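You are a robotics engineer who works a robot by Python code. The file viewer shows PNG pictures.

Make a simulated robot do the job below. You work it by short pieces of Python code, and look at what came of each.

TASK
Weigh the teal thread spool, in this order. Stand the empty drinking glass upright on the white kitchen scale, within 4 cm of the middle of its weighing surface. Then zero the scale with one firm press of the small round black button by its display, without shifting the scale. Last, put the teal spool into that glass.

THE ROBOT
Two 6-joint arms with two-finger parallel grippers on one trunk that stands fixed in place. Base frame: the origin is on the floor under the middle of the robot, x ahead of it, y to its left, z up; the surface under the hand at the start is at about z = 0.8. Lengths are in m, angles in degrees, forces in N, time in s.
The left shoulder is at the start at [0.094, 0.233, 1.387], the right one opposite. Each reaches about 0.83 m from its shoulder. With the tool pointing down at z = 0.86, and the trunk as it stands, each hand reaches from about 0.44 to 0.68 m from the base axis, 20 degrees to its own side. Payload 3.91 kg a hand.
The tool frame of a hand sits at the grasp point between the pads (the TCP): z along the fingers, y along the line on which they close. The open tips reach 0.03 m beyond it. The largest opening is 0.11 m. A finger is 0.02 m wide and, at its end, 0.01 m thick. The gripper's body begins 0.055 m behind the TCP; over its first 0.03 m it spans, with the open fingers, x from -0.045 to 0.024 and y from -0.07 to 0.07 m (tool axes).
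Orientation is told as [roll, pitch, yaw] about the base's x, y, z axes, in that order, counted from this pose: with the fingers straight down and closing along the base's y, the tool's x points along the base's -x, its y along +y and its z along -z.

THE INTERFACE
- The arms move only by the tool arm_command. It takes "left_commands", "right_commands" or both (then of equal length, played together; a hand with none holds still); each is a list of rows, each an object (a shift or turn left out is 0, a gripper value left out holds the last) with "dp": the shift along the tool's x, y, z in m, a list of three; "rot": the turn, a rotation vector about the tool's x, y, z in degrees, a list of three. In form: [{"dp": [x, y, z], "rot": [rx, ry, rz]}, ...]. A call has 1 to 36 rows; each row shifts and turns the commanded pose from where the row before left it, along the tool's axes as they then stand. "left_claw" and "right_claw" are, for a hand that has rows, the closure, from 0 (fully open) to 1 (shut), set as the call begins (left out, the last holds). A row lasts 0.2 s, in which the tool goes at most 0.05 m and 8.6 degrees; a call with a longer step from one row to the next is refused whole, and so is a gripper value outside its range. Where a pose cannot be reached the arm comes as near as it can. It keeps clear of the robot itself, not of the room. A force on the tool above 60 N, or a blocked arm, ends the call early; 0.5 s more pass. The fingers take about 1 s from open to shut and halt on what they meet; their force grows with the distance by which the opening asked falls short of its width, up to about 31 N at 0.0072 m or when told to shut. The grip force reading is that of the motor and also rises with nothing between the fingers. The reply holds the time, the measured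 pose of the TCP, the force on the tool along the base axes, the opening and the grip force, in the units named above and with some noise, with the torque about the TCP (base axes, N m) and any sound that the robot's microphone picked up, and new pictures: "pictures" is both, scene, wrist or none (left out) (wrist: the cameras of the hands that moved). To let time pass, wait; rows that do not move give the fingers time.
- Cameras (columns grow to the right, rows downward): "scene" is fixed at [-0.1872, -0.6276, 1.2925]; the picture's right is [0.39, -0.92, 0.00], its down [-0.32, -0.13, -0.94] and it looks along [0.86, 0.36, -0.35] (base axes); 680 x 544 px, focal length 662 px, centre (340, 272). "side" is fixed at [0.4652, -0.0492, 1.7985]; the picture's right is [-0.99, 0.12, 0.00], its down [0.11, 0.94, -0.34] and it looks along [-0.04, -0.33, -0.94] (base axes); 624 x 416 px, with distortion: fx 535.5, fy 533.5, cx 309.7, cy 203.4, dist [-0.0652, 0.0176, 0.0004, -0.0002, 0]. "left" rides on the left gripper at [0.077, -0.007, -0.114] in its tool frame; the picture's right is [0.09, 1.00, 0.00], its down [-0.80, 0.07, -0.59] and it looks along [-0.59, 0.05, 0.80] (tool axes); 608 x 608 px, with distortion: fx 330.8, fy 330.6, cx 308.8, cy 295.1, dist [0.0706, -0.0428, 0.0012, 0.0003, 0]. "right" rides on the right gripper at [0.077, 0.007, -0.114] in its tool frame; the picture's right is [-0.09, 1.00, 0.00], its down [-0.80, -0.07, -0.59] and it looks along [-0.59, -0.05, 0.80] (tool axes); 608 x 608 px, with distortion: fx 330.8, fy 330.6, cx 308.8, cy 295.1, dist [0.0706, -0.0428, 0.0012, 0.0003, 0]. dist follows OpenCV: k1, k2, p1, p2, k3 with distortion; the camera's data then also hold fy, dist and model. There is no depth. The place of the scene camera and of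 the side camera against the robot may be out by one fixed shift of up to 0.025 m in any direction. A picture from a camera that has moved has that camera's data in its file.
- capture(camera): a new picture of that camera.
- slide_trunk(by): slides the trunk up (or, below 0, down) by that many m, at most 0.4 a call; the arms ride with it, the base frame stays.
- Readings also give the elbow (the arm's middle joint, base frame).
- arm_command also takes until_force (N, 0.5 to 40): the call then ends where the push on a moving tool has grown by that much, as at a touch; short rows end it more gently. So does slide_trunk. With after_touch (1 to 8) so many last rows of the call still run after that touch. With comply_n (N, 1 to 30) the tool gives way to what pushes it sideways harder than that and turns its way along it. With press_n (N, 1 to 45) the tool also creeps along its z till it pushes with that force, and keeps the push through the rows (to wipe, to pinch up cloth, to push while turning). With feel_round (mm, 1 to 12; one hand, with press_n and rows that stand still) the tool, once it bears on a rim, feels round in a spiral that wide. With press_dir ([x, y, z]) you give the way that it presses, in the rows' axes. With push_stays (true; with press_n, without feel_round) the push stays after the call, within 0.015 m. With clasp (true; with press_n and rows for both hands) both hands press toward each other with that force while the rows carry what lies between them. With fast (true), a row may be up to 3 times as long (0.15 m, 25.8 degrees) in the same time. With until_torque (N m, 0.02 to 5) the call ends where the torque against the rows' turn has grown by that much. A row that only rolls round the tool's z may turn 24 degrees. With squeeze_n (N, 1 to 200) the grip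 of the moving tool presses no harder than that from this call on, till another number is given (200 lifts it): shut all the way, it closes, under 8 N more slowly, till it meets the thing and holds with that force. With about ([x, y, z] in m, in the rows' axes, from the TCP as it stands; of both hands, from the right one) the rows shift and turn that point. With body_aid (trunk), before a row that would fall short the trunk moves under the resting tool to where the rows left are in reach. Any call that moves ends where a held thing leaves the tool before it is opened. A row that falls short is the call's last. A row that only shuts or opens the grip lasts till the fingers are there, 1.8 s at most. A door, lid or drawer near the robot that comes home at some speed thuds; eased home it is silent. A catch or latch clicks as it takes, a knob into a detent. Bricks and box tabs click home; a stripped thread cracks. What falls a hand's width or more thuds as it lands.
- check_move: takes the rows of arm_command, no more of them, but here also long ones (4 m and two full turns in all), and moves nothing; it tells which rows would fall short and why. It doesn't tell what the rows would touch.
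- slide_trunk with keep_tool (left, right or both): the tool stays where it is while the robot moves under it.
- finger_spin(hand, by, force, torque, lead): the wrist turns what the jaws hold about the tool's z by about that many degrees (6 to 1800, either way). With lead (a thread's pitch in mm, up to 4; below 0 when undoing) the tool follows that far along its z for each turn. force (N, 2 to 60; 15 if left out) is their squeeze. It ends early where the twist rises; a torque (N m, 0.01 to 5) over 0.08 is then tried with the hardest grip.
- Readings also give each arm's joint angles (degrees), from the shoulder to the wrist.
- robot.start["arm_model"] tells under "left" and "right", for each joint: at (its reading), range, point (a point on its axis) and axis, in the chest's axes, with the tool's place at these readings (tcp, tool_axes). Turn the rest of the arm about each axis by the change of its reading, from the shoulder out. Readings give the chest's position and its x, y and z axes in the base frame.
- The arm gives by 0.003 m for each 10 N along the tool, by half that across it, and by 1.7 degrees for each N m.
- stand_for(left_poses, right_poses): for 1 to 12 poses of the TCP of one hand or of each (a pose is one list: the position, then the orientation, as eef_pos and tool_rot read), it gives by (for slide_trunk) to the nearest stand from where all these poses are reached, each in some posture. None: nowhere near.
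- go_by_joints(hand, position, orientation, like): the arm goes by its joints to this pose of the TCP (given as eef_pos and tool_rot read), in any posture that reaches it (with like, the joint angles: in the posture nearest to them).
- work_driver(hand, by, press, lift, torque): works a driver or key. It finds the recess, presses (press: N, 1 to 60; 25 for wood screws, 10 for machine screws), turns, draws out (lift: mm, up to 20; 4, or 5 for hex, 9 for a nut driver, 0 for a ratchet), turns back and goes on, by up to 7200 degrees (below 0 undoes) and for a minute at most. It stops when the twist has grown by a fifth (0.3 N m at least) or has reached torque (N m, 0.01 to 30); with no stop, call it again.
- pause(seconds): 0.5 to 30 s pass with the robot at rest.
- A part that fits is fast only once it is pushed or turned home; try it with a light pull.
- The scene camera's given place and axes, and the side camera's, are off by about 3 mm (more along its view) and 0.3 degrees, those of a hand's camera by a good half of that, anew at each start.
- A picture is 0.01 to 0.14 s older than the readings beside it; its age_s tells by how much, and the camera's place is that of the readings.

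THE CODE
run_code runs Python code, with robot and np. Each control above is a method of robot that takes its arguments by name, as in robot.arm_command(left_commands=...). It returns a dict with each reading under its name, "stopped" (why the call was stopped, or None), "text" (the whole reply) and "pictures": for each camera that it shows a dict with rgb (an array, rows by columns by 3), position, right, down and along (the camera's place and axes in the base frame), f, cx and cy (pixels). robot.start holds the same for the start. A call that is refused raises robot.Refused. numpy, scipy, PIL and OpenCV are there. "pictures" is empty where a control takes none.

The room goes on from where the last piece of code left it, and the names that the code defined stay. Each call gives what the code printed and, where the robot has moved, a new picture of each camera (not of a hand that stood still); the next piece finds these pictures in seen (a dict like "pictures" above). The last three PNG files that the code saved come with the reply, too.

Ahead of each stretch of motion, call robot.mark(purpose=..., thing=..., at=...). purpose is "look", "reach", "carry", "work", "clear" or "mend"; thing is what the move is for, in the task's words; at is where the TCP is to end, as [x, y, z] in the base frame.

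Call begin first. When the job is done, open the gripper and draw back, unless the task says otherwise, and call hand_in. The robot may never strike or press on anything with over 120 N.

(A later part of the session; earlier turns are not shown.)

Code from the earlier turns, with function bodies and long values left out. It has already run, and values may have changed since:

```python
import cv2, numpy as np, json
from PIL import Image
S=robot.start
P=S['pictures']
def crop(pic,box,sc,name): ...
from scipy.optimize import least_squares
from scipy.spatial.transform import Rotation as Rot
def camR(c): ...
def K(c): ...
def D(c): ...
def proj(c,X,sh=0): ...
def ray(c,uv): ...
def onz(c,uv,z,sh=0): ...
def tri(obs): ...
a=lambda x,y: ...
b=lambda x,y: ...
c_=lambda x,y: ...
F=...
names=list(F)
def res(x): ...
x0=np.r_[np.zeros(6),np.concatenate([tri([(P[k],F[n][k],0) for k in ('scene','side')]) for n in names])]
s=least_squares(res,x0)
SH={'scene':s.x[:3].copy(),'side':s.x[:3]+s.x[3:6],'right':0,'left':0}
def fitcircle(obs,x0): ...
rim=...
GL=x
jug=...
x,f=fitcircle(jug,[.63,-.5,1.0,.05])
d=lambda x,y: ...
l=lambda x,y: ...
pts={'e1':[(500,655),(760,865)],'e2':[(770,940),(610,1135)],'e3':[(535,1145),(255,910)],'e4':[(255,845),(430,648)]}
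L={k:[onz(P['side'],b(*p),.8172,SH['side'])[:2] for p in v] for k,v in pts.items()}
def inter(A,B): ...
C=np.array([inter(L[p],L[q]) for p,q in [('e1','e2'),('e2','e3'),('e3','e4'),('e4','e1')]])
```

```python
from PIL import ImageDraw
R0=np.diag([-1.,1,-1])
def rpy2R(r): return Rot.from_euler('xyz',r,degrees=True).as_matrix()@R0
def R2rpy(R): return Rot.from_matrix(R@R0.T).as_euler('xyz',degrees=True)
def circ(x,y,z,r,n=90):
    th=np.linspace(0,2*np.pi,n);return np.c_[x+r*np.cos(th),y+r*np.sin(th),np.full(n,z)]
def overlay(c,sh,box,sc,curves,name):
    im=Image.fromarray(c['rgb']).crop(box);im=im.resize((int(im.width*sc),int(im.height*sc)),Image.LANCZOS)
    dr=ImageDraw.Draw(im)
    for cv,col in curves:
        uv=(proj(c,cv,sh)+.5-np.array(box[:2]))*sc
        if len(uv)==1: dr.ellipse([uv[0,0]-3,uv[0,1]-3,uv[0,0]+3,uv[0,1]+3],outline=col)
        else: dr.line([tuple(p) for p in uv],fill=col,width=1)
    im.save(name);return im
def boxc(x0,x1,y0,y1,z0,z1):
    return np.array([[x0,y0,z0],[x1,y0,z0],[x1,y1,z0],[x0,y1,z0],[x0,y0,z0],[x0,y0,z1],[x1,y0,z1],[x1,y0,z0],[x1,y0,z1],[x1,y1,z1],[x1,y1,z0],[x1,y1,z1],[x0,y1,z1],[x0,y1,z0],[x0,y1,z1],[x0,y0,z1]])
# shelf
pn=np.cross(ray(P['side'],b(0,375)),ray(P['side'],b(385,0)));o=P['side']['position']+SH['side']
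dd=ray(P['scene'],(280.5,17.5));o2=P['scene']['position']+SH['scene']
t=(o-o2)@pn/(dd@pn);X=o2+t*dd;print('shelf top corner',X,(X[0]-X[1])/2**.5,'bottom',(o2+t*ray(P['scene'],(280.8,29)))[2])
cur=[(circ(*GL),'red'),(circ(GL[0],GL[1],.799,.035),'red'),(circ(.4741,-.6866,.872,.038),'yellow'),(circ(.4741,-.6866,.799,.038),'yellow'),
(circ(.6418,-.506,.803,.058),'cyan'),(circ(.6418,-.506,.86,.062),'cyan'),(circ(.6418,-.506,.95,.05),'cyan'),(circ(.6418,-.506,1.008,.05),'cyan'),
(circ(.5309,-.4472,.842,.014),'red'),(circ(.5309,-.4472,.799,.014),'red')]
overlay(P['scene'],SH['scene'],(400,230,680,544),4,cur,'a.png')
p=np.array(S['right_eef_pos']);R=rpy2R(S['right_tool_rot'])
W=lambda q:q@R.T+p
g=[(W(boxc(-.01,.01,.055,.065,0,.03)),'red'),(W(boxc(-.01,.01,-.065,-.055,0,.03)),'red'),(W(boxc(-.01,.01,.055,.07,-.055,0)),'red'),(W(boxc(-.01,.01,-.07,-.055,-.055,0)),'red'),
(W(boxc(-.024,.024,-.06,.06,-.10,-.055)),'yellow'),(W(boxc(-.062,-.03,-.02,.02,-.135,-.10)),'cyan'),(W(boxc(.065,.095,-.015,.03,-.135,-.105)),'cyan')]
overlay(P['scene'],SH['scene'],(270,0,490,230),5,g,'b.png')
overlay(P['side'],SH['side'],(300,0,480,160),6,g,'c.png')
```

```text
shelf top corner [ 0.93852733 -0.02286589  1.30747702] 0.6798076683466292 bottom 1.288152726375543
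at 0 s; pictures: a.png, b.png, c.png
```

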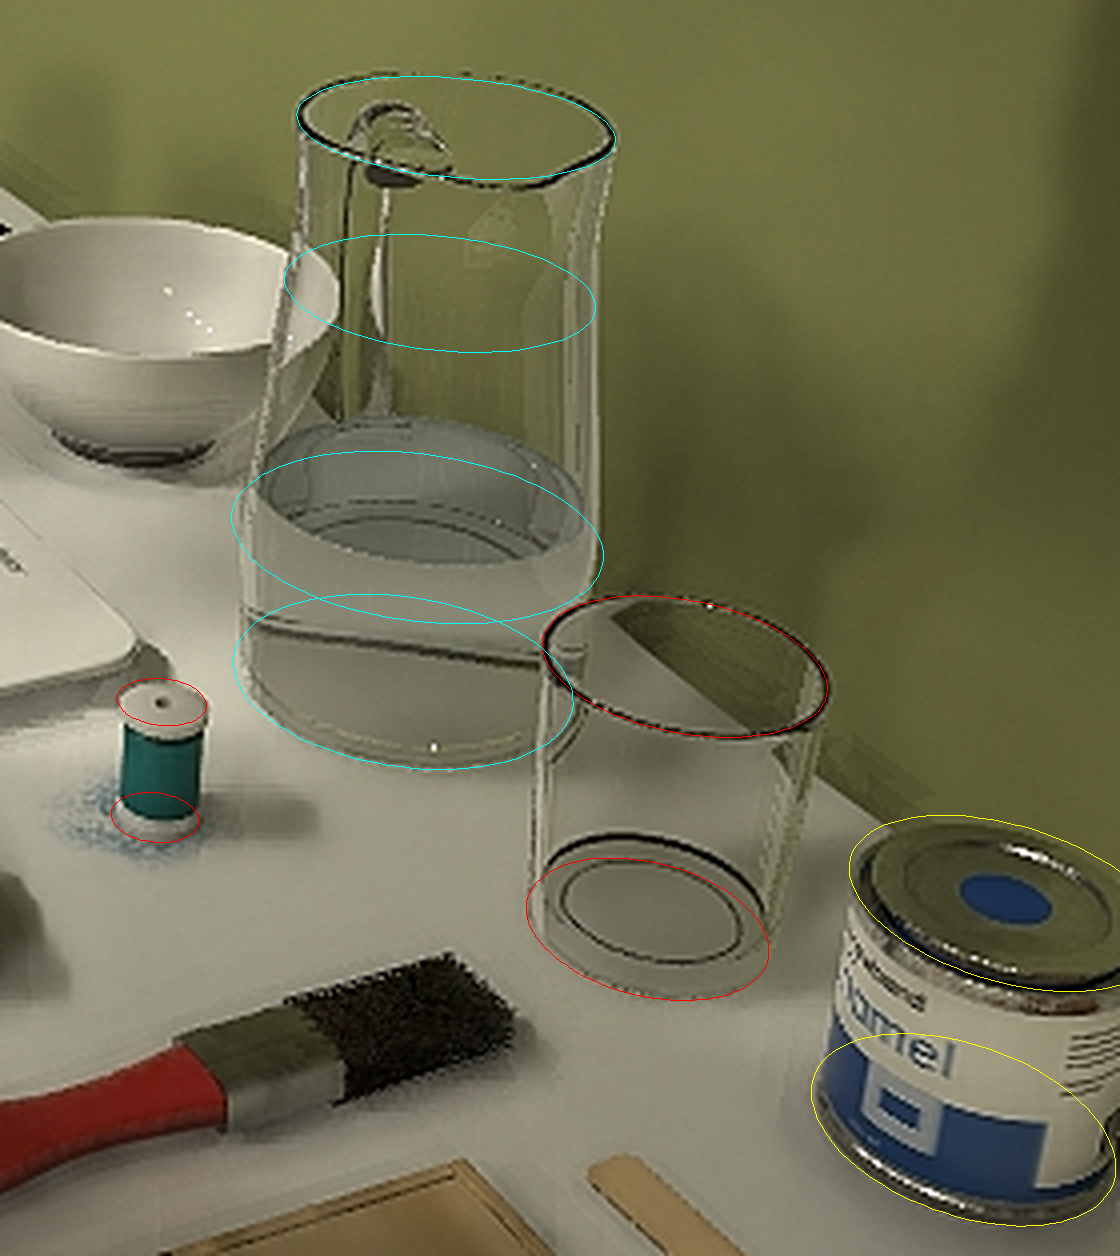

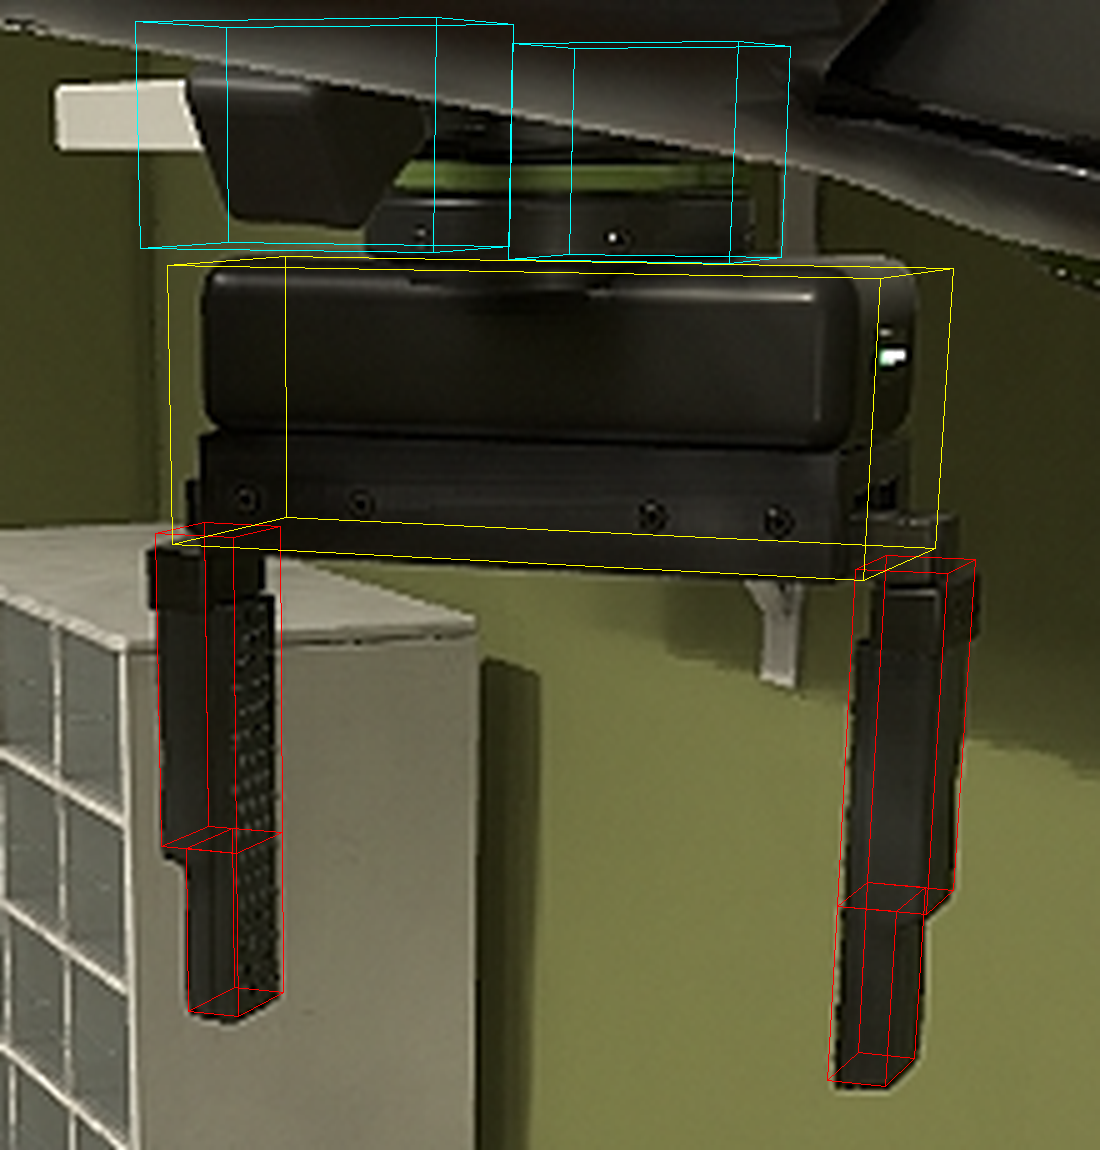

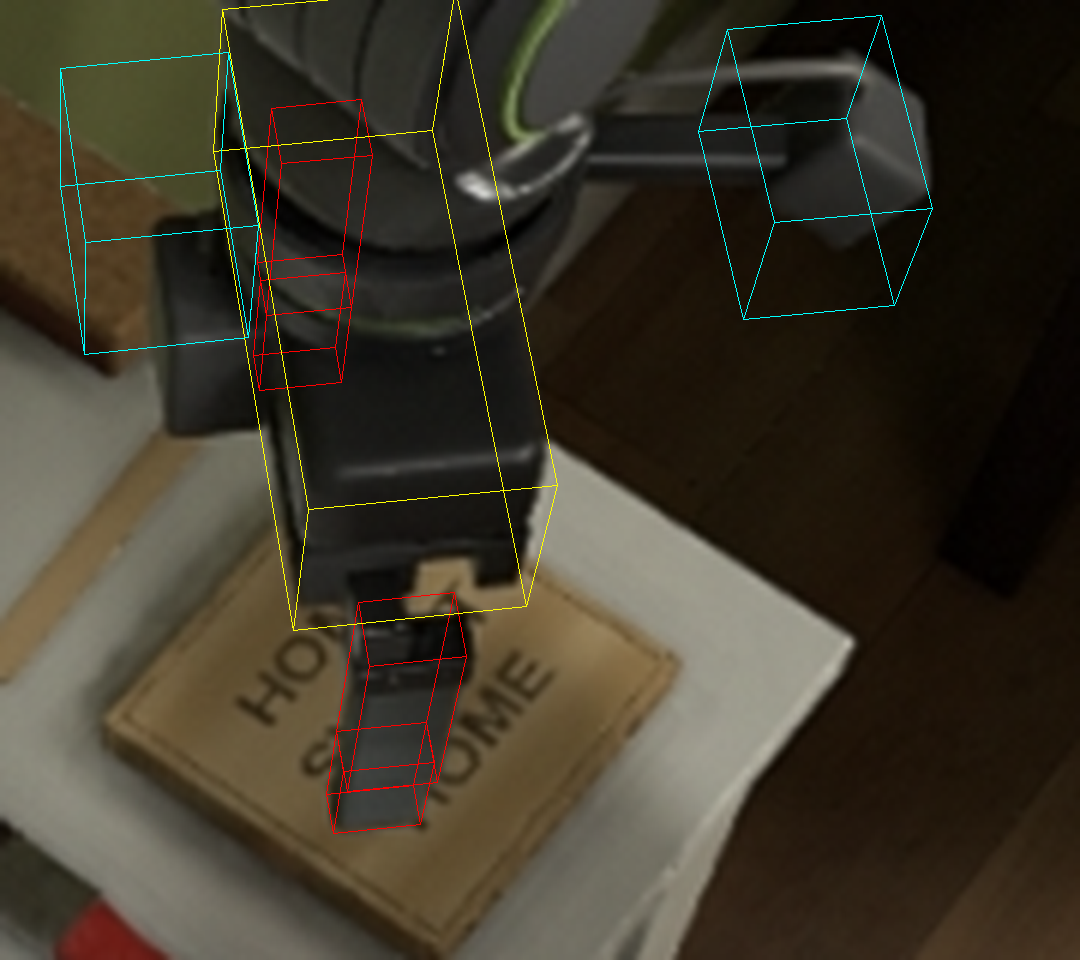

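```python
from scipy.interpolate import CubicSpline, PchipInterpolator
from scipy.spatial.transform import Slerp
def ori(yaw,tilt): return Rot.from_euler('z',yaw,degrees=True).as_matrix()@Rot.from_euler('y',-tilt,degrees=True).as_matrix()@R0
def path(p0,Ra,wps,Rb,n,rot_end=1.0,rot_start=0.0,ease=True):
    pts=np.array([p0]+list(wps),float)
    sl=np.r_[0,np.cumsum(np.linalg.norm(np.diff(pts,axis=0),axis=1))]
    f=PchipInterpolator(sl,pts) if len(pts)>2 else (lambda u:pts[0]+np.outer(np.atleast_1d(u)/sl[-1],pts[1]-pts[0]))
    uu=np.linspace(0,sl[-1],400);Q=f(uu);al=np.r_[0,np.cumsum(np.linalg.norm(np.diff(Q,axis=0),axis=1))]
    t=np.arange(1,n+1)/n
    e=(0.75*(3*t**2-2*t**3)+0.25*t) if ease else t
    Ps=f(np.interp(e*al[-1],al,uu))
    k=np.clip((e-rot_start)/(rot_end-rot_start),0,1)
    Rs=Slerp([0,1],Rot.from_matrix([Ra,Rb]))(k).as_matrix()
    return list(zip(Ps,Rs))
def rows(p0,Ra,poses):
    o=[]
    for p,R in poses:
        o.append({'dp':(Ra.T@(p-p0)).tolist(),'rot':Rot.from_matrix(Ra.T@R).as_rotvec(degrees=True).tolist()});p0,Ra=p,R
    return o
def pose(r,h='right'): return np.array(r[h+'_eef_pos']),rpy2R(r[h+'_tool_rot'])
def gridbox(x0,x1,y0,y1,z0,z1,d=.005):
    g=np.meshgrid(*[np.linspace(a_,b_,max(2,int((b_-a_)/d)+1)) for a_,b_ in((x0,x1),(y0,y1),(z0,z1))]);return np.stack([q.ravel() for q in g],1)
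def hand(op):
    h=op/2
    return np.vstack([gridbox(-.01,.01,h,h+.01,0,.03),gridbox(-.01,.01,-h-.01,-h,0,.03),gridbox(-.01,.01,h,h+.016,-.06,0),gridbox(-.01,.01,-h-.016,-h,-.06,0),
      gridbox(-.024,.024,-.06,.06,-.10,-.055,.008),gridbox(-.046,-.02,-.025,.025,-.10,-.055,.008),gridbox(-.042,.042,-.042,.042,-.24,-.10,.012),gridbox(.04,.10,-.012,.03,-.14,-.10,.01)])
def dcyl(Q,x,y,r,z0,z1):
    dr=np.hypot(Q[:,0]-x,Q[:,1]-y)-r;dz=np.maximum(Q[:,2]-z1,z0-Q[:,2])
    return (np.hypot(np.maximum(dr,0),np.maximum(dz,0))+np.minimum(np.maximum(dr,dz),0)).min()
def clear(Q):
    return dict(tin=dcyl(Q,.4741,-.6866,.038,.79,.873),jug=min(dcyl(Q,.6418,-.506,.062,.79,.91),dcyl(Q,.6418,-.506,.054,.79,1.012),dcyl(Q,.605,-.533,.021,.96,1.015)),
      wall=(.90-(Q[:,0]-Q[:,1])/2**.5).min(),spool=dcyl(Q,.5309,-.4472,.014,.79,.843))
def minclear(poses,Hd):
    cs=[clear(Hd@R.T+p) for p,R in poses];return {k:round(min(c[k] for c in cs),3) for k in cs[0]}
p0,Ra=pose(S)
for yaw,tilt in [(0,0),(0,20),(-10,20),(-10,25),(-20,25),(-20,15)]:
    Rg=ori(yaw,tilt);pg=np.array([GL[0],GL[1],.882])+Rg[:,2]*.008
    pre=pg-Rg[:,2]*.085
    ps=path(p0,Ra,[(p0+pre)/2+[0,-.01,.02],pre],Rg,12)+path(pre,Rg,[pg],Rg,5)
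    r=robot.check_move(right_commands=rows(p0,Ra,ps))
    print(yaw,tilt,pg.round(3),minclear(ps,hand(.11)),r['text'][:400])
```

```text
0 0 [ 0.533 -0.599  0.874] {'tin': np.float64(0.013), 'jug': np.float64(0.018), 'wall': np.float64(0.04), 'spool': np.float64(0.073)} right hand would fall short: row 6, 7, 8, 9, 10, 11, 12, 14, 15, 16 (row 6: joint 6 at its end (1 is at the shoulder); short by 0.01 m and 0.0 degrees; the last pose is in reach with the trunk moved by -0.05 m; with body_aid the robot looks for a place from which the rows are in reach)
0 20 [ 0.535 -0.599  0.874] {'tin': np.float64(0.015), 'jug': np.float64(0.029), 'wall': np.float64(0.038), 'spool': np.float64(0.073)} right hand would fall short: row 7, 8, 9, 10, 11, 12, 14, 15, 16, 17 (row 7: joint 6 at its end (1 is at the shoulder); short by 0.022 m and 1.0 degrees; another posture of the arm reaches the last pose; with body_aid the robot looks for a place from which the rows are in reach)
-10 20 [ 0.535 -0.6    0.874] {'tin': np.float64(0.005), 'jug': np.float64(0.021), 'wall': np.float64(0.044), 'spool': np.float64(0.073)} right hand would fall short: row 9, 10, 11, 12, 13, 14, 15, 16, 17 (row 9: joint 6 at its end (1 is at the shoulder); short by 0.034 m and 2.0 degrees; another posture of the arm reaches the last pose; with body_aid the robot looks for a place from which the rows are in reach)
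-10 25 [ 0.536 -0.6    0.875] {'tin': np.float64(0.005), 'jug': np.float64(0.019), 'wall': np.float64(0.042), 'spool': np.float64(0.073)} right hand would fall short: row 9, 10, 11, 13, 14, 15, 16, 17 (row 9: joint 6 at its end (1 is at the shoulder); short by 0.021 m and 2.0 degrees; another posture of the arm reaches the last pose; with body_aid the robot looks for a place from which the rows are in reach)
-20 25 [ 0.536 -0.6    0.875] {'tin': np.float64(-0.001), 'jug': np.float64(0.013), 'wall': np.float64(0.049), 'spool': np.float64(0.077)} right hand would fall short: row 15, 16, 17 (row 15: joint 6 at its end (1 is at the shoulder); short by 0.024 m and 0.0 degrees; another posture of the arm reaches the last pose; with body_aid the robot looks for a place from which the rows are in reach)
-20 15 [ 0.535 -0.6    0.874] {'tin': np.float64(-0.001), 'jug': np.float64(0.017), 'wall': np.float64(0.055), 'spool': np.float64(0.076)} right hand would fall short: row 12, 14, 15, 16, 17 (row 12: joint 6 at its end (1 is at the shoulder); short by 0.013 m and 1.0 degrees; another posture of the arm reaches the last pose; with body_aid the robot looks for a place from which the rows are in reach)
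at 0 s; pictures: scene, side
```

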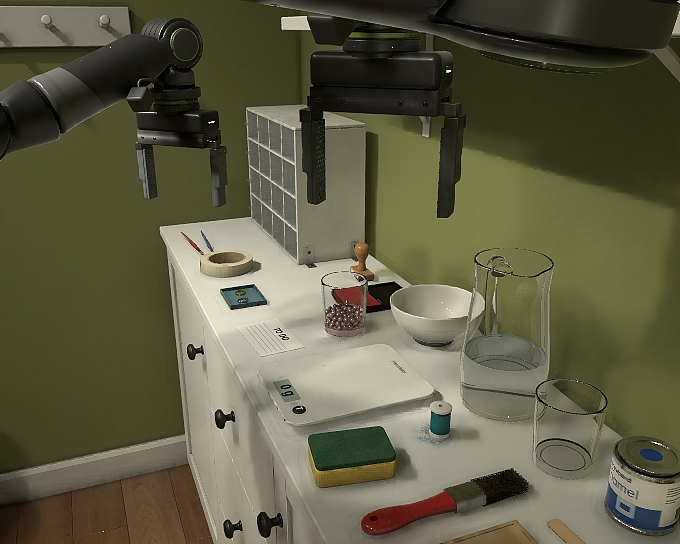

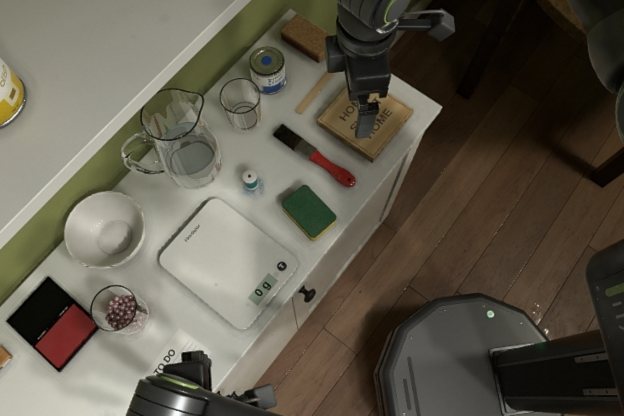

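```python
AM=S['arm_model']
def fk(q,h='right',dz=0):
    m=AM[h];Cp=np.array(S['chest position'])+[0,0,dz];CR=np.array(S['chest axes']).T
    R=np.eye(3);t=np.zeros(3);pts=[]
    for i in range(7):
        ax=np.array(m['axis'][i]);pt=np.array(m['point'][i])
        pts.append(Cp+CR@(R@pt+t))
        if np.linalg.norm(ax)<.5: continue
        Ri=Rot.from_rotvec(ax/np.linalg.norm(ax)*np.radians(q[i]-m['at'][i])).as_matrix()
        t=t+R@(pt-Ri@pt);R=R@Ri
    return Cp+CR@(R@np.array(m['tcp'])+t),CR@R@np.array(m['tool_axes']).T,np.array(pts)
idx=[0,1,3,4,5,6]
def ik(p,R,q0,h='right',dz=0):
    def r(x):
        q=np.zeros(7);q[idx]=x;pp,RR,_=fk(q,h,dz)
        return np.r_[(pp-p)*1000,Rot.from_matrix(RR@R.T).as_rotvec(degrees=True)*3]
    z=least_squares(r,np.array(q0,float)[idx],max_nfev=60);q=np.zeros(7);q[idx]=z.x
    return q,np.linalg.norm(z.fun)
print(fk(AM['right']['at'])[:2])
def follow(poses,q0,h='right',dz=0):
    qs=[];e=0
    for p,R in poses:
        q0,er=ik(p,R,q0,h,dz);qs.append(q0);e=max(e,er)
    return np.array(qs),e
np.set_printoptions(suppress=True,linewidth=170)
q0=AM['right']['at']
for dz in (0,-.1,-.15):
  for yaw,tilt in [(0,0),(-45,0),(-90,0),(-135,0),(-45,25),(-45,45)]:
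    Rg=ori(yaw,tilt);pg=np.array([GL[0],GL[1],.875]);pre=pg-Rg[:,2]*.085
    ps=path(p0+[0,0,dz],Ra,[pre],Rg,6)+path(pre,Rg,[pg],Rg,2)
    qs,e=follow(ps,q0,dz=dz)
    print(dz,yaw,tilt,round(e,1),qs[-1].round(0),'minj7',qs[:,6].min().round(),'elbow',fk(qs[-1],dz=dz)[2][3].round(2))
```

```text
(array([ 0.34573366, -0.41950472,  1.17574974]), array([[-1.00002140e+00, -4.14800000e-04,  2.10080000e-03],
       [-4.84920000e-04,  1.00001036e+00, -1.39884000e-03],
       [-2.10078000e-03, -1.39926000e-03, -1.00003186e+00]]))
0 0 0 11.3 [  44.   39.    0.    7. -145.   61. -217.] minj7 -217.0 elbow [ 0.33 -0.43  1.21]
0 -45 0 11.3 [  44.   39.    0.    7. -145.   61. -172.] minj7 -172.0 elbow [ 0.33 -0.43  1.21]
0 -90 0 11.3 [  44.   39.    0.    7. -145.   61. -127.] minj7 -140.0 elbow [ 0.33 -0.43  1.21]
0 -135 0 11.3 [  44.   39.    0.    7. -145.   61.  -82.] minj7 -136.0 elbow [ 0.33 -0.43  1.21]
0 -45 25 0.0 [  21.   37.    0.   49. -156.   55. -149.] minj7 -149.0 elbow [ 0.22 -0.44  1.13]
0 -45 45 0.0 [  12.   33.    0.   58. -180.   39. -130.] minj7 -142.0 elbow [ 0.17 -0.42  1.1 ]
-0.1 0 0 0.0 [  35.   45.    0.   40. -142.   86. -205.] minj7 -205.0 elbow [ 0.28 -0.47  1.1 ]
-0.1 -45 0 0.0 [  35.   45.    0.   40. -142.   86. -160.] minj7 -160.0 elbow [ 0.28 -0.47  1.1 ]
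-0.1 -90 0 0.0 [  35.   45.    0.   40. -142.   86. -115.] minj7 -139.0 elbow [ 0.28 -0.47  1.1 ]
-0.1 -135 0 0.0 [  35.   45.    0.   40. -142.   86.  -70.] minj7 -135.0 elbow [ 0.28 -0.47  1.1 ]
-0.1 -45 25 0.0 [  17.   45.    0.   69. -152.   71. -143.] minj7 -143.0 elbow [ 0.19 -0.48  1.05]
-0.1 -45 45 0.0 [   9.   41.    0.   78. -172.   57. -130.] minj7 -141.0 elbow [ 0.15 -0.46  1.02]
-0.15 0 0 0.0 [  34.   49.    0.   49. -139.   94. -201.] minj7 -201.0 elbow [ 0.27 -0.48  1.06]
-0.15 -45 0 0.0 [  34.   49.    0.   49. -139.   94. -156.] minj7 -156.0 elbow [ 0.27 -0.48  1.06]
-0.15 -90 0 0.0 [  34.   49.    0.   49. -139.   94. -111.] minj7 -139.0 elbow [ 0.27 -0.48  1.06]
-0.15 -135 0 0.0 [  34.   49.    0.   49. -139.   94.  -66.] minj7 -135.0 elbow [ 0.27 -0.48  1.06]
-0.15 -45 25 0.0 [  18.   49.    0.   76. -148.   78. -141.] minj7 -142.0 elbow [ 0.19 -0.5   1.02]
-0.15 -45 45 0.0 [   9.   46.    0.   86. -167.   64. -130.] minj7 -141.0 elbow [ 0.15 -0.49  0.99]
at 0 s; pictures: none, as the robot has not moved
```

```python
H11=hand(.11);H10=hand(.10)
for yaw in (-60,-70,-75,-80,-85,-90):
  for tilt in (0,10):
    Rg=ori(yaw,tilt);pg=np.array([GL[0],GL[1],.875]);pre=pg-Rg[:,2]*.085
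    print(yaw,tilt,{k:float(v) for k,v in minclear(path(pre,Rg,[pg],Rg,6),H11).items()})
for dz in (-.06,-.1):
    q=np.array([35,45,0,40,-142,86,-120.])
    for nm,p,yaw in [('glass',[GL[0],GL[1],.875],-80),('lift',[.51,-.55,.95],-75),('scale',[.596,-.296,.893],-45),('above',[.596,-.296,.97],-45),('button',[.488,-.268,.847],-45),('spool',[.531,-.447,.857],-45),('in',[.596,-.296,.885],-45),('up',[.58,-.31,1.0],-45)]:
        q,e=ik(np.array(p),ori(yaw,0),q,dz=dz);print(dz,nm,round(e,1),q.round(0),fk(q,dz=dz)[2][3].round(2))
for yaw in (-30,-45,-60):
    print('spool',yaw,minclear([(np.array([.531,-.447,.857]),ori(yaw,0))],hand(.06)),'button/glass',dcyl(hand(0)@ori(yaw,0).T+[.488,-.268,.845],.596,-.296,.04,.8,.909))
```

```text
-60 0 {'tin': 0.006, 'jug': 0.006, 'wall': 0.048, 'spool': 0.109}
-60 10 {'tin': 0.005, 'jug': 0.004, 'wall': 0.059, 'spool': 0.113}
-70 0 {'tin': 0.016, 'jug': 0.013, 'wall': 0.044, 'spool': 0.12}
-70 10 {'tin': 0.013, 'jug': -0.001, 'wall': 0.057, 'spool': 0.115}
-75 0 {'tin': 0.022, 'jug': 0.013, 'wall': 0.042, 'spool': 0.124}
-75 10 {'tin': 0.018, 'jug': -0.001, 'wall': 0.054, 'spool': 0.115}
-80 0 {'tin': 0.028, 'jug': 0.016, 'wall': 0.041, 'spool': 0.129}
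-80 10 {'tin': 0.023, 'jug': 0.001, 'wall': 0.05, 'spool': 0.115}
-85 0 {'tin': 0.034, 'jug': 0.019, 'wall': 0.041, 'spool': 0.134}
-85 10 {'tin': 0.029, 'jug': 0.0, 'wall': 0.046, 'spool': 0.115}
-90 0 {'tin': 0.039, 'jug': 0.018, 'wall': 0.04, 'spool': 0.137}
-90 10 {'tin': 0.034, 'jug': 0.001, 'wall': 0.043, 'spool': 0.115}
-0.06 glass 0.0 [  38.   42.    0.   29. -144.   78. -129.] [ 0.29 -0.45  1.14]
-0.06 lift 0.0 [  25.   47.    0.   66. -137.   97. -116.] [ 0.23 -0.48  1.12]
-0.06 scale 0.0 [  35.   14.    0.   64. -165.   99. -133.] [ 0.31 -0.3   1.06]
-0.06 above 0.0 [  38.   17.    0.   74. -162.  111. -130.] [ 0.32 -0.31  1.07]
-0.06 button 0.0 [  16.    9.    0.   86. -171.  102. -131.] [ 0.2  -0.28  0.99]
-0.06 spool 0.0 [  25.   30.    0.   64. -151.   91. -142.] [ 0.24 -0.4   1.06]
-0.06 in 0.0 [  35.   14.    0.   63. -166.   97. -133.] [ 0.31 -0.3   1.06]
-0.06 up 0.0 [  37.   20.    0.   81. -159.  117. -128.] [ 0.31 -0.33  1.07]
-0.1 glass 0.0 [  35.   45.    0.   40. -142.   86. -125.] [ 0.28 -0.47  1.1 ]
-0.1 lift 0.0 [  26.   50.    0.   70. -134.  102. -114.] [ 0.23 -0.49  1.09]
-0.1 scale 0.0 [  36.   16.    0.   70. -164.  106. -131.] [ 0.31 -0.31  1.02]
-0.1 above 0.0 [  40.   18.    0.   78. -161.  117. -128.] [ 0.33 -0.32  1.04]
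-0.1 button 0.0 [  18.   10.    0.   92. -169.  110. -130.] [ 0.21 -0.29  0.96]
-0.1 spool 0.0 [  25.   33.    0.   71. -149.   98. -139.] [ 0.24 -0.41  1.03]
-0.1 in 0.0 [  36.   15.    0.   69. -164.  104. -132.] [ 0.31 -0.31  1.02]
-0.1 up 0.0 [  40.   21.    0.   84. -156.  123. -127.] [ 0.33 -0.34  1.05]
spool -30 {'tin': np.float64(0.149), 'jug': np.float64(0.018), 'wall': np.float64(0.157), 'spool': np.float64(0.016)} button/glass 0.021713913773929665
spool -45 {'tin': np.float64(0.15), 'jug': np.float64(0.013), 'wall': np.float64(0.162), 'spool': np.float64(0.016)} button/glass 0.019272698850716453
spool -60 {'tin': np.float64(0.157), 'jug': np.float64(0.012), 'wall': np.float64(0.157), 'spool': np.float64(0.016)} button/glass 0.017657372679193296
at 0 s; pictures: none, as the robot has not moved
```

```python
for dz in (0,-.04,-.07):
  for yaw,tilt in [(-85,0),(-85,5),(-85,-5),(-85,-10),(-85,10),(-45,10),(-45,-10)]:
    o=[]
    q=np.array([35,45,0,40,-142,86,-120.])
    for nm,p in [('glass',[GL[0],GL[1],.875]),('spool',[.531,-.447,.857]),('scale',[.593,-.301,.89]),('above',[.593,-.301,.97]),('button',[.488,-.268,.847]),('bup',[.488,-.268,.95])]:
        q,e=ik(np.array(p),ori(yaw,tilt),q,dz=dz);o.append(f"{nm}:{'!' if e>1 else ''}{q[3]:.0f},{q[4]:.0f},{q[5]:.0f},{q[6]:.0f}")
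    print(dz,yaw,tilt,' '.join(o))
```

```text
0 -85 0 glass:!7,-145,61,-132 spool:-37,-147,37,-134 scale:-38,-157,38,-112 above:-53,-156,37,-116 button:-61,-135,18,-133 bup:-79,-128,18,-141
0 -85 5 glass:!7,-150,59,-129 spool:-39,-153,32,-128 scale:-39,-165,36,-104 above:-54,-163,34,-108 button:-62,-150,14,-116 bup:-79,-139,15,-128
0 -85 -5 glass:!7,-140,63,-135 spool:-33,-142,43,-138 scale:-36,-150,42,-119 above:-52,-149,40,-123 button:-60,-125,22,-143 bup:-78,-122,23,-150
0 -85 -10 glass:!7,-136,65,-137 spool:-28,-138,50,-141 scale:-34,-144,46,-124 above:-50,-144,44,-128 button:-59,-120,28,-149 bup:-77,-118,28,-155
0 -85 10 glass:17,-155,62,-122 spool:56,-166,80,-101 scale:54,-179,87,-92 above:69,-178,103,-93 button:76,-186,91,-92 bup:93,-185,110,-94
0 -45 10 glass:29,-147,62,-162 spool:61,-161,76,-141 scale:61,-176,84,-133 above:75,-174,99,-132 button:80,-183,85,-132 bup:98,-182,105,-133
0 -45 -10 glass:!7,-144,67,-173 spool:-21,-148,56,-170 scale:-25,-153,55,-154 above:-43,-153,52,-158 button:-54,-139,32,-170 bup:-72,-136,32,-176
-0.04 -85 0 glass:18,-145,72,-128 spool:60,-152,88,-103 scale:61,-166,95,-94 above:73,-163,108,-91 button:83,-171,99,-92 bup:98,-167,117,-88
-0.04 -85 5 glass:30,-149,74,-122 spool:63,-158,88,-101 scale:62,-172,95,-93 above:74,-170,109,-92 button:83,-179,99,-92 bup:98,-176,118,-91
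-0.04 -85 -5 glass:!7,-141,69,-135 spool:57,-146,88,-105 scale:59,-159,94,-95 above:71,-156,108,-90 button:82,-164,98,-92 bup:97,-159,116,-85
-0.04 -85 -10 glass:!7,-137,71,-137 spool:53,-140,87,-108 scale:57,-153,94,-96 above:70,-150,107,-90 button:81,-157,97,-92 bup:96,-151,114,-83
-0.04 -85 10 glass:37,-154,74,-117 spool:65,-165,88,-100 scale:62,-179,95,-93 above:74,-177,109,-93 button:83,-186,98,-93 bup:99,-185,117,-94
-0.04 -45 10 glass:43,-146,71,-157 spool:69,-160,83,-139 scale:69,-175,91,-132 above:80,-173,105,-132 button:88,-183,93,-133 bup:103,-181,113,-133
-0.04 -45 -10 glass:!7,-145,73,-173 spool:47,-147,91,-148 scale:50,-157,97,-136 above:63,-154,111,-131 button:76,-161,102,-132 bup:92,-155,120,-124
-0.07 -85 0 glass:32,-143,80,-123 spool:66,-151,93,-101 scale:66,-165,100,-93 above:76,-161,113,-90 button:88,-171,104,-91 bup:101,-165,122,-86
-0.07 -85 5 glass:40,-147,81,-118 spool:68,-157,93,-100 scale:67,-171,101,-93 above:77,-169,114,-91 button:88,-178,104,-92 bup:102,-174,123,-90
-0.07 -85 -5 glass:21,-140,79,-129 spool:63,-145,93,-103 scale:64,-158,100,-93 above:74,-154,112,-89 button:87,-163,103,-90 bup:100,-156,121,-83
-0.07 -85 -10 glass:!7,-138,76,-137 spool:59,-139,92,-105 scale:63,-152,99,-94 above:73,-148,111,-88 button:86,-156,102,-90 bup:99,-148,118,-80
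-0.07 -85 10 glass:45,-152,81,-115 spool:70,-163,93,-99 scale:67,-178,101,-93 above:77,-176,114,-93 button:89,-186,104,-93 bup:102,-184,123,-94
-0.07 -45 10 glass:50,-145,77,-155 spool:74,-158,88,-138 scale:73,-175,97,-132 above:83,-172,110,-131 button:93,-182,99,-133 bup:106,-179,118,-132
-0.07 -45 -10 glass:!7,-146,78,-173 spool:54,-145,97,-146 scale:56,-156,102,-134 above:67,-152,115,-130 button:82,-159,108,-130 bup:95,-152,124,-122
at 0 s; pictures: none, as the robot has not moved
```

```python
dz=-.08
Rg=ori(-85,-4)
pg=np.array([GL[0],GL[1],.884])+Rg[:,2]*.012
pre=pg-Rg[:,2]*.075
pA=p0+[0,0,dz]
ap=path(pA,Ra,[[.44,-.545,1.04],[.505,-.597,.99],pre],Rg,15,rot_end=.97)
rw=rows(pA,Ra,ap);print(max(np.linalg.norm(r['dp']) for r in rw),max(np.linalg.norm(r['rot']) for r in rw))
dn=path(pre,Rg,[pg],Rg,5)
print(pg,pre,minclear(ap+dn,H11))
qs,e=follow(ap+dn,q0,dz=dz);print(e,qs.min(0).round(),qs.max(0).round())
print('glass vs hand on approach',min(dcyl(H11@R.T+p,GL[0],GL[1],.04,.79,.891) for p,R in ap+dn))
off=pg-np.array([GL[0],GL[1],.799])
tgt=np.array([.594,-.298,.8172])+off
ca=path(pg,Rg,[pg+[-.004,.002,.035],[.497,-.55,.935],[.495,-.46,.94],[.545,-.36,.935],tgt+[-.004,-.006,.03],tgt+[0,0,.008]],Rg,20)
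th=np.linspace(0,6.28,40)
Gp=np.vstack([circ(0,0,z,.035+.005*z/.091,40) for z in np.linspace(0,.091,8)]+[circ(0,0,0,r_,30) for r_ in (.01,.02,.03)])-off
Hg=np.vstack([hand(.08),Gp@Rg])
print(minclear(ca,Hg))
qs,e=follow(ca,qs[-1],dz=dz);print(e,qs.min(0).round(),qs.max(0).round())
```

```text
0.028527424861951527 8.029409649555472
[ 0.53248672 -0.59837802  0.87202923] [ 0.5329427  -0.60358985  0.94684654] {'tin': np.float64(0.035), 'jug': np.float64(0.022), 'wall': np.float64(0.024), 'spool': np.float64(0.131)}
9.789863838911992e-10 [   4.   44.    0.   27. -140.   82. -142.] [  39.   79.    0.  124.  -97.  105. -119.]
glass vs hand on approach 0.015000003981244493
{'tin': np.float64(0.029), 'jug': np.float64(0.02), 'wall': np.float64(0.029), 'spool': np.float64(0.022)}
4.5249143892547875e-10 [  21.   17.    0.   30. -159.   83. -125.] [  38.   49.    0.   86. -130.  110.  -90.]
at 0 s; pictures: none, as the robot has not moved
```

```python
robot.mark(purpose='reach',thing='empty drinking glass',at=pg.round(4).tolist())
r=robot.slide_trunk(by=-.08);print(r['text'])
pA,Ra=pose(r)
ap=path(pA,Ra,[[.44,-.545,1.04],[.505,-.597,.99],pre],Rg,15,rot_end=.97)
rw=rows(pA,Ra,ap)
ck=robot.check_move(right_commands=rw+rows(pre,Rg,dn));print(ck['text'])
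if 'short' not in ck['text'] or 'no row' in ck['text'].lower():
    r=robot.arm_command(right_commands=rw,right_claw=0.0);print(r['text'])
```

```text
clock: 1.5
left_eef_pos: [0.5985, -0.0302, 1.0026]
left_tool_rot: [0.2, 0.1, 0.1]
left_contact_force: [0.9, -0.5, 0.4]
left_moment: [0.02, 0.02, 0.05]
left_opening: 0.1099
left_finger_force: 0.1
left_joint angles: [53.8, -18.9, 0.0, 59.8, -6.5, -111.4, 24.1]
left_elbow: [0.342, 0.0842, 1.1074]
right_eef_pos: [0.3527, -0.4211, 1.0924]
right_tool_rot: [0.1, 0.2, 0.0]
right_contact_force: [0.2, 0.2, -0.9]
right_moment: [0.0, -0.02, -0.01]
right_opening: 0.1102
right_finger_force: 0.0
right_joint angles: [3.2, 81.5, 0.0, 127.4, -94.9, 97.5, -142.0]
right_elbow: [0.1099, -0.582, 1.2493]
trunk travel left (down, up): [-0.795, 0.145]
chest position: [0.0052, -0.0038, 1.3]
chest axes: [[1.0, 0.0, -0.0037], [0.0, 1.0, 0.0025], [0.0037, -0.0025, 1.0]]
every row is in reach
clock: 5.0
left_eef_pos: [0.599, -0.0304, 1.003]
left_tool_rot: [0.2, 0.1, 0.1]
left_contact_force: [0.5, -0.1, -0.7]
left_moment: [-0.04, 0.0, 0.0]
left_opening: 0.1099
left_finger_force: 0.1
left_joint angles: [53.6, -19.0, 0.0, 60.1, -6.7, -111.5, 24.0]
left_elbow: [0.3419, 0.0869, 1.1047]
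right_eef_pos: [0.5323, -0.6053, 0.9466]
right_tool_rot: [-0.3, 4.0, -85.0]
right_contact_force: [0.2, 0.1, -0.4]
right_moment: [0.03, -0.01, 0.02]
right_opening: 0.1102
right_finger_force: 0.0
right_joint angles: [34.7, 50.2, 0.0, 46.9, -134.6, 95.3, -118.2]
right_elbow: [0.2672, -0.489, 1.137]
right joints allow a turn about the tool's z of: [290.0, -50.0]
trunk travel left (down, up): [-0.795, 0.145]
chest position: [0.0063, -0.004, 1.3009]
chest axes: [[1.0, 0.0, -0.0047], [0.0, 1.0, 0.0028], [0.0047, -0.0028, 1.0]]
at 5 s; pictures: scene, right, left, side
```

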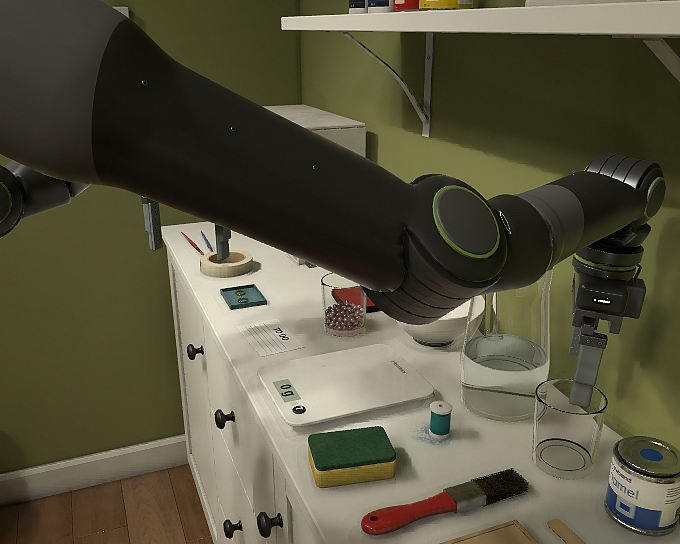

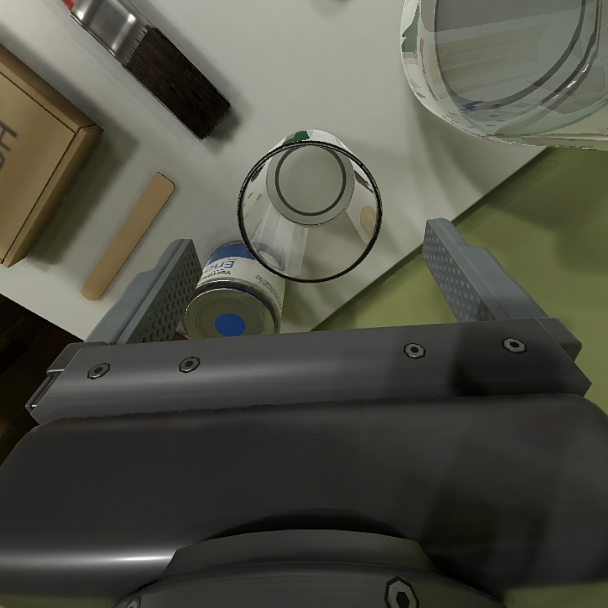

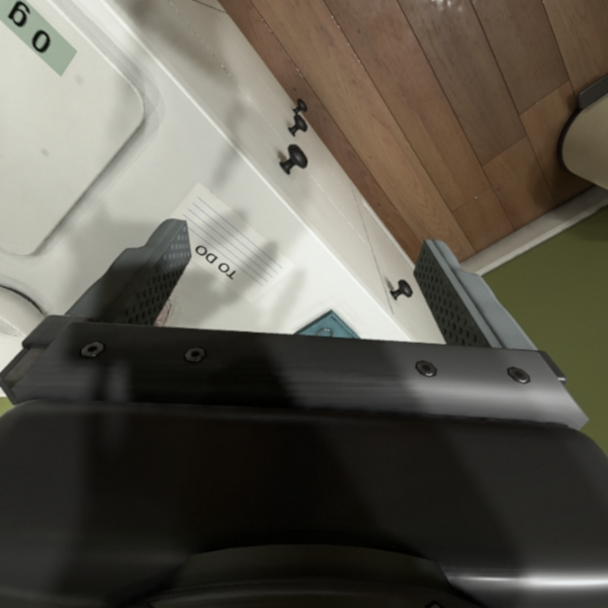

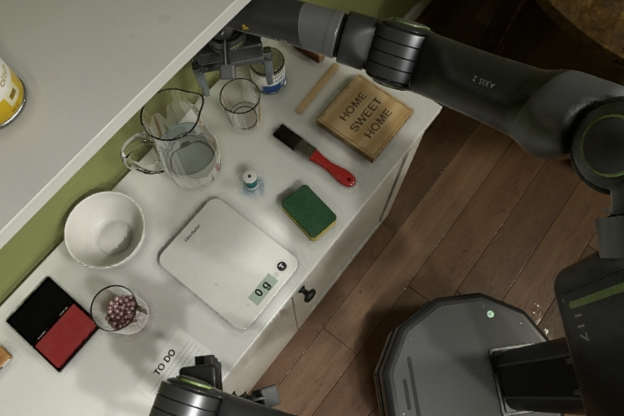

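```python
c1=seen['right']
overlay(c1,0,(200,100,420,320),5,[(circ(*GL),'red'),(circ(GL[0],GL[1],.799,.035),'red'),(circ(GL[0],GL[1],.809,.031),'cyan')],'a.png')
def rimpts(c,sh,x,w=6,n=48):
    g=cv2.cvtColor(c['rgb'],cv2.COLOR_RGB2GRAY).astype(np.float32)
    from scipy.ndimage import map_coordinates
    uv=proj(c,circ(*x,n=n+1)[:-1],sh);m=uv.mean(0);o=[]
    for p in uv:
        d=(p-m)/np.linalg.norm(p-m);t=np.linspace(-w,w,61);q=p+t[:,None]*d
        v=map_coordinates(g,[q[:,1],q[:,0]],order=1);o.append(q[np.argmin(v)])
    return np.array(o)
rp=rimpts(c1,0,GL)
x,f=fitcircle([(c1,0,rp)]+rim[:2],GL);print(x.round(4),np.abs(f).mean(),np.abs(f).max())
Q=np.array([onz(c1,u,.8902) for u in rp]);print(Q.mean(0),np.linalg.norm(Q-Q.mean(0),axis=1).round(4))
```

```text
[ 0.5331 -0.6009  0.8899  0.0389] 0.7105175177273004 2.128327837027649
[ 0.53288553 -0.60006864  0.8902    ] [0.0391 0.0385 0.0384 0.0381 0.0379 0.0378 0.0384 0.0388 0.0386 0.0385 0.0384 0.0384 0.0385 0.0385 0.0385 0.0384 0.0382 0.0384 0.0385 0.0373 0.0372 0.0374 0.0379 0.038
 0.0381 0.0384 0.0387 0.039  0.039  0.0391 0.0392 0.0394 0.0392 0.0395 0.0399 0.0396 0.0398 0.04   0.0403 0.04   0.0402 0.0398 0.0398 0.04   0.0396 0.0395 0.0393 0.0384]
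at 5 s; pictures: a.png
```

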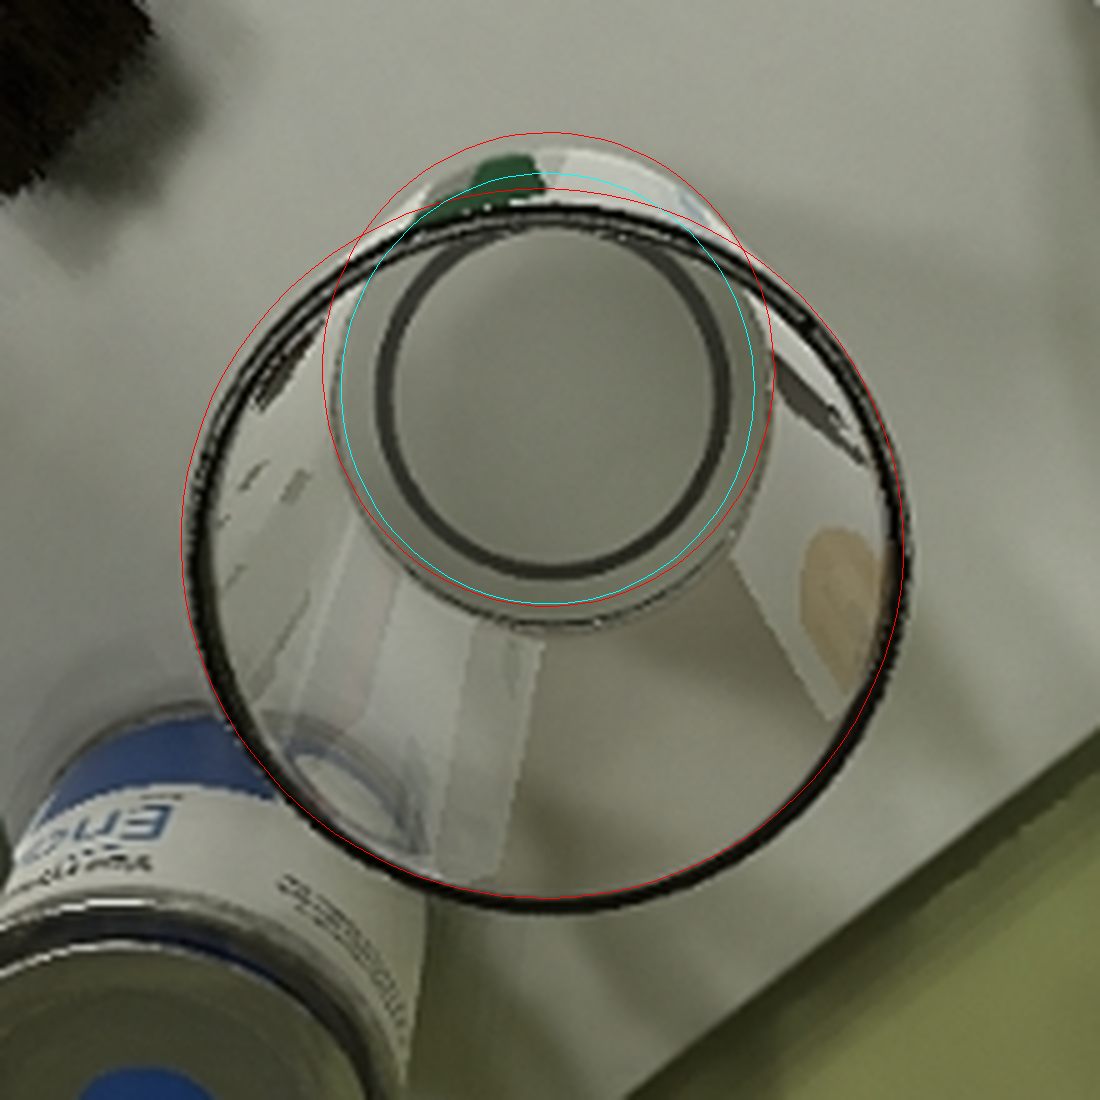

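```python
G0=np.array([.533,-.6008,.799])
pg=np.array([G0[0],G0[1],.884])+Rg[:,2]*.012
pA,Ra=pose(r)
robot.mark(purpose='reach',thing='empty drinking glass',at=pg.round(4).tolist())
r=robot.arm_command(right_commands=rows(pA,Ra,path(pA,Ra,[pg],Rg,5)))
print(r['stopped'],r['right_eef_pos'],r['right_tool_rot'],r['right_contact_force'])
if r['stopped'] is None and np.linalg.norm(np.array(r['right_eef_pos'])-pg)<.004:
    r=robot.arm_command(right_commands=[{'dp':[0,0,0]}],right_claw=1.0,squeeze_n=15);print(r['text'])
```

```text
None [0.5309, -0.5979, 0.875] [0.5, 3.8, -84.9] [0.0, 0.0, 0.2]
at 7 s; pictures: scene, right, side
```

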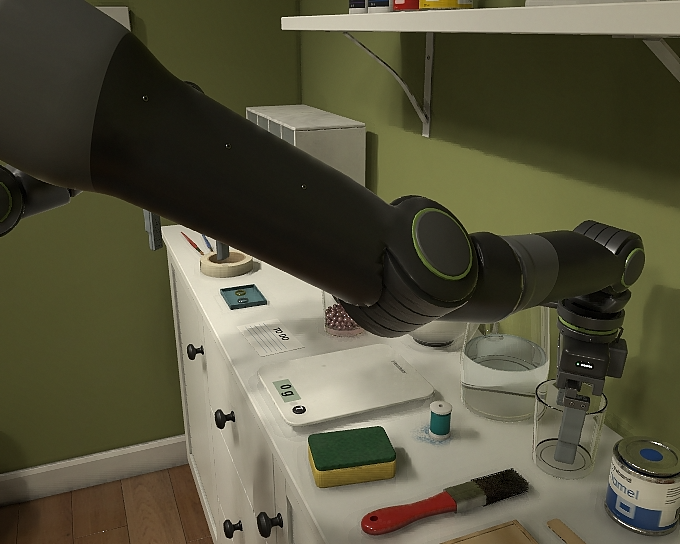

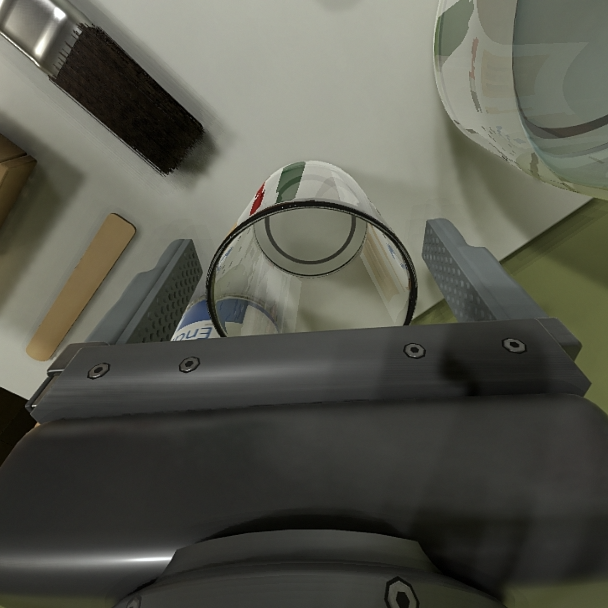

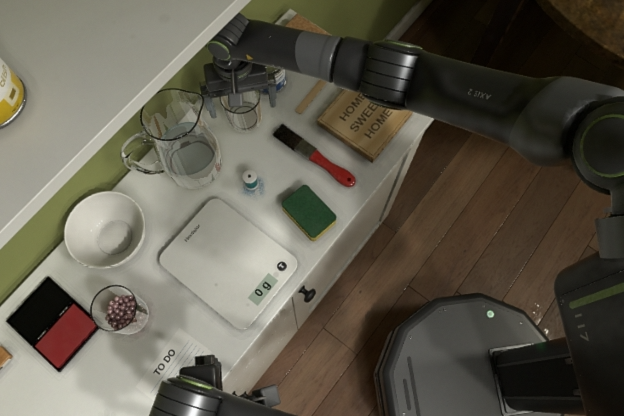

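```python
r=robot.arm_command(right_commands=[{'dp':[0,0,0]}],right_claw=1.0,squeeze_n=15);print(r['text'])
```

```text
clock: 9.2
left_eef_pos: [0.5988, -0.0302, 1.0031]
left_tool_rot: [0.2, 0.1, 0.1]
left_contact_force: [0.1, 0.4, 0.3]
left_mean force: [-0.14, -0.08, 0.07]
left_moment: [-0.03, 0.0, 0.02]
left_opening: 0.1099
left_finger_force: 0.0
left_joint angles: [53.7, -19.0, 0.0, 60.0, -6.7, -111.5, 24.0]
left_elbow: [0.3405, 0.0869, 1.1058]
right_eef_pos: [0.532, -0.5981, 0.8761]
right_tool_rot: [0.1, 3.9, -84.8]
right_contact_force: [-2.5, 0.1, 2.2]
right_mean force: [0.02, 0.08, 0.24]
right_moment: [-0.06, 0.0, 0.0]
right_opening: 0.0789
right_finger_force: 15.0
right_joint angles: [35.7, 45.0, 0.0, 35.1, -138.3, 84.6, -123.4]
right_elbow: [0.2825, -0.4644, 1.1215]
right joints allow a turn about the tool's z of: [290.0, -40.0]
trunk travel left (down, up): [-0.795, 0.145]
chest position: [0.0058, -0.0022, 1.2998]
chest axes: [[1.0, 0.0001, -0.0043], [-0.0001, 1.0, 0.0023], [0.0043, -0.0023, 1.0]]
at 9 s; pictures: scene, right, side
```

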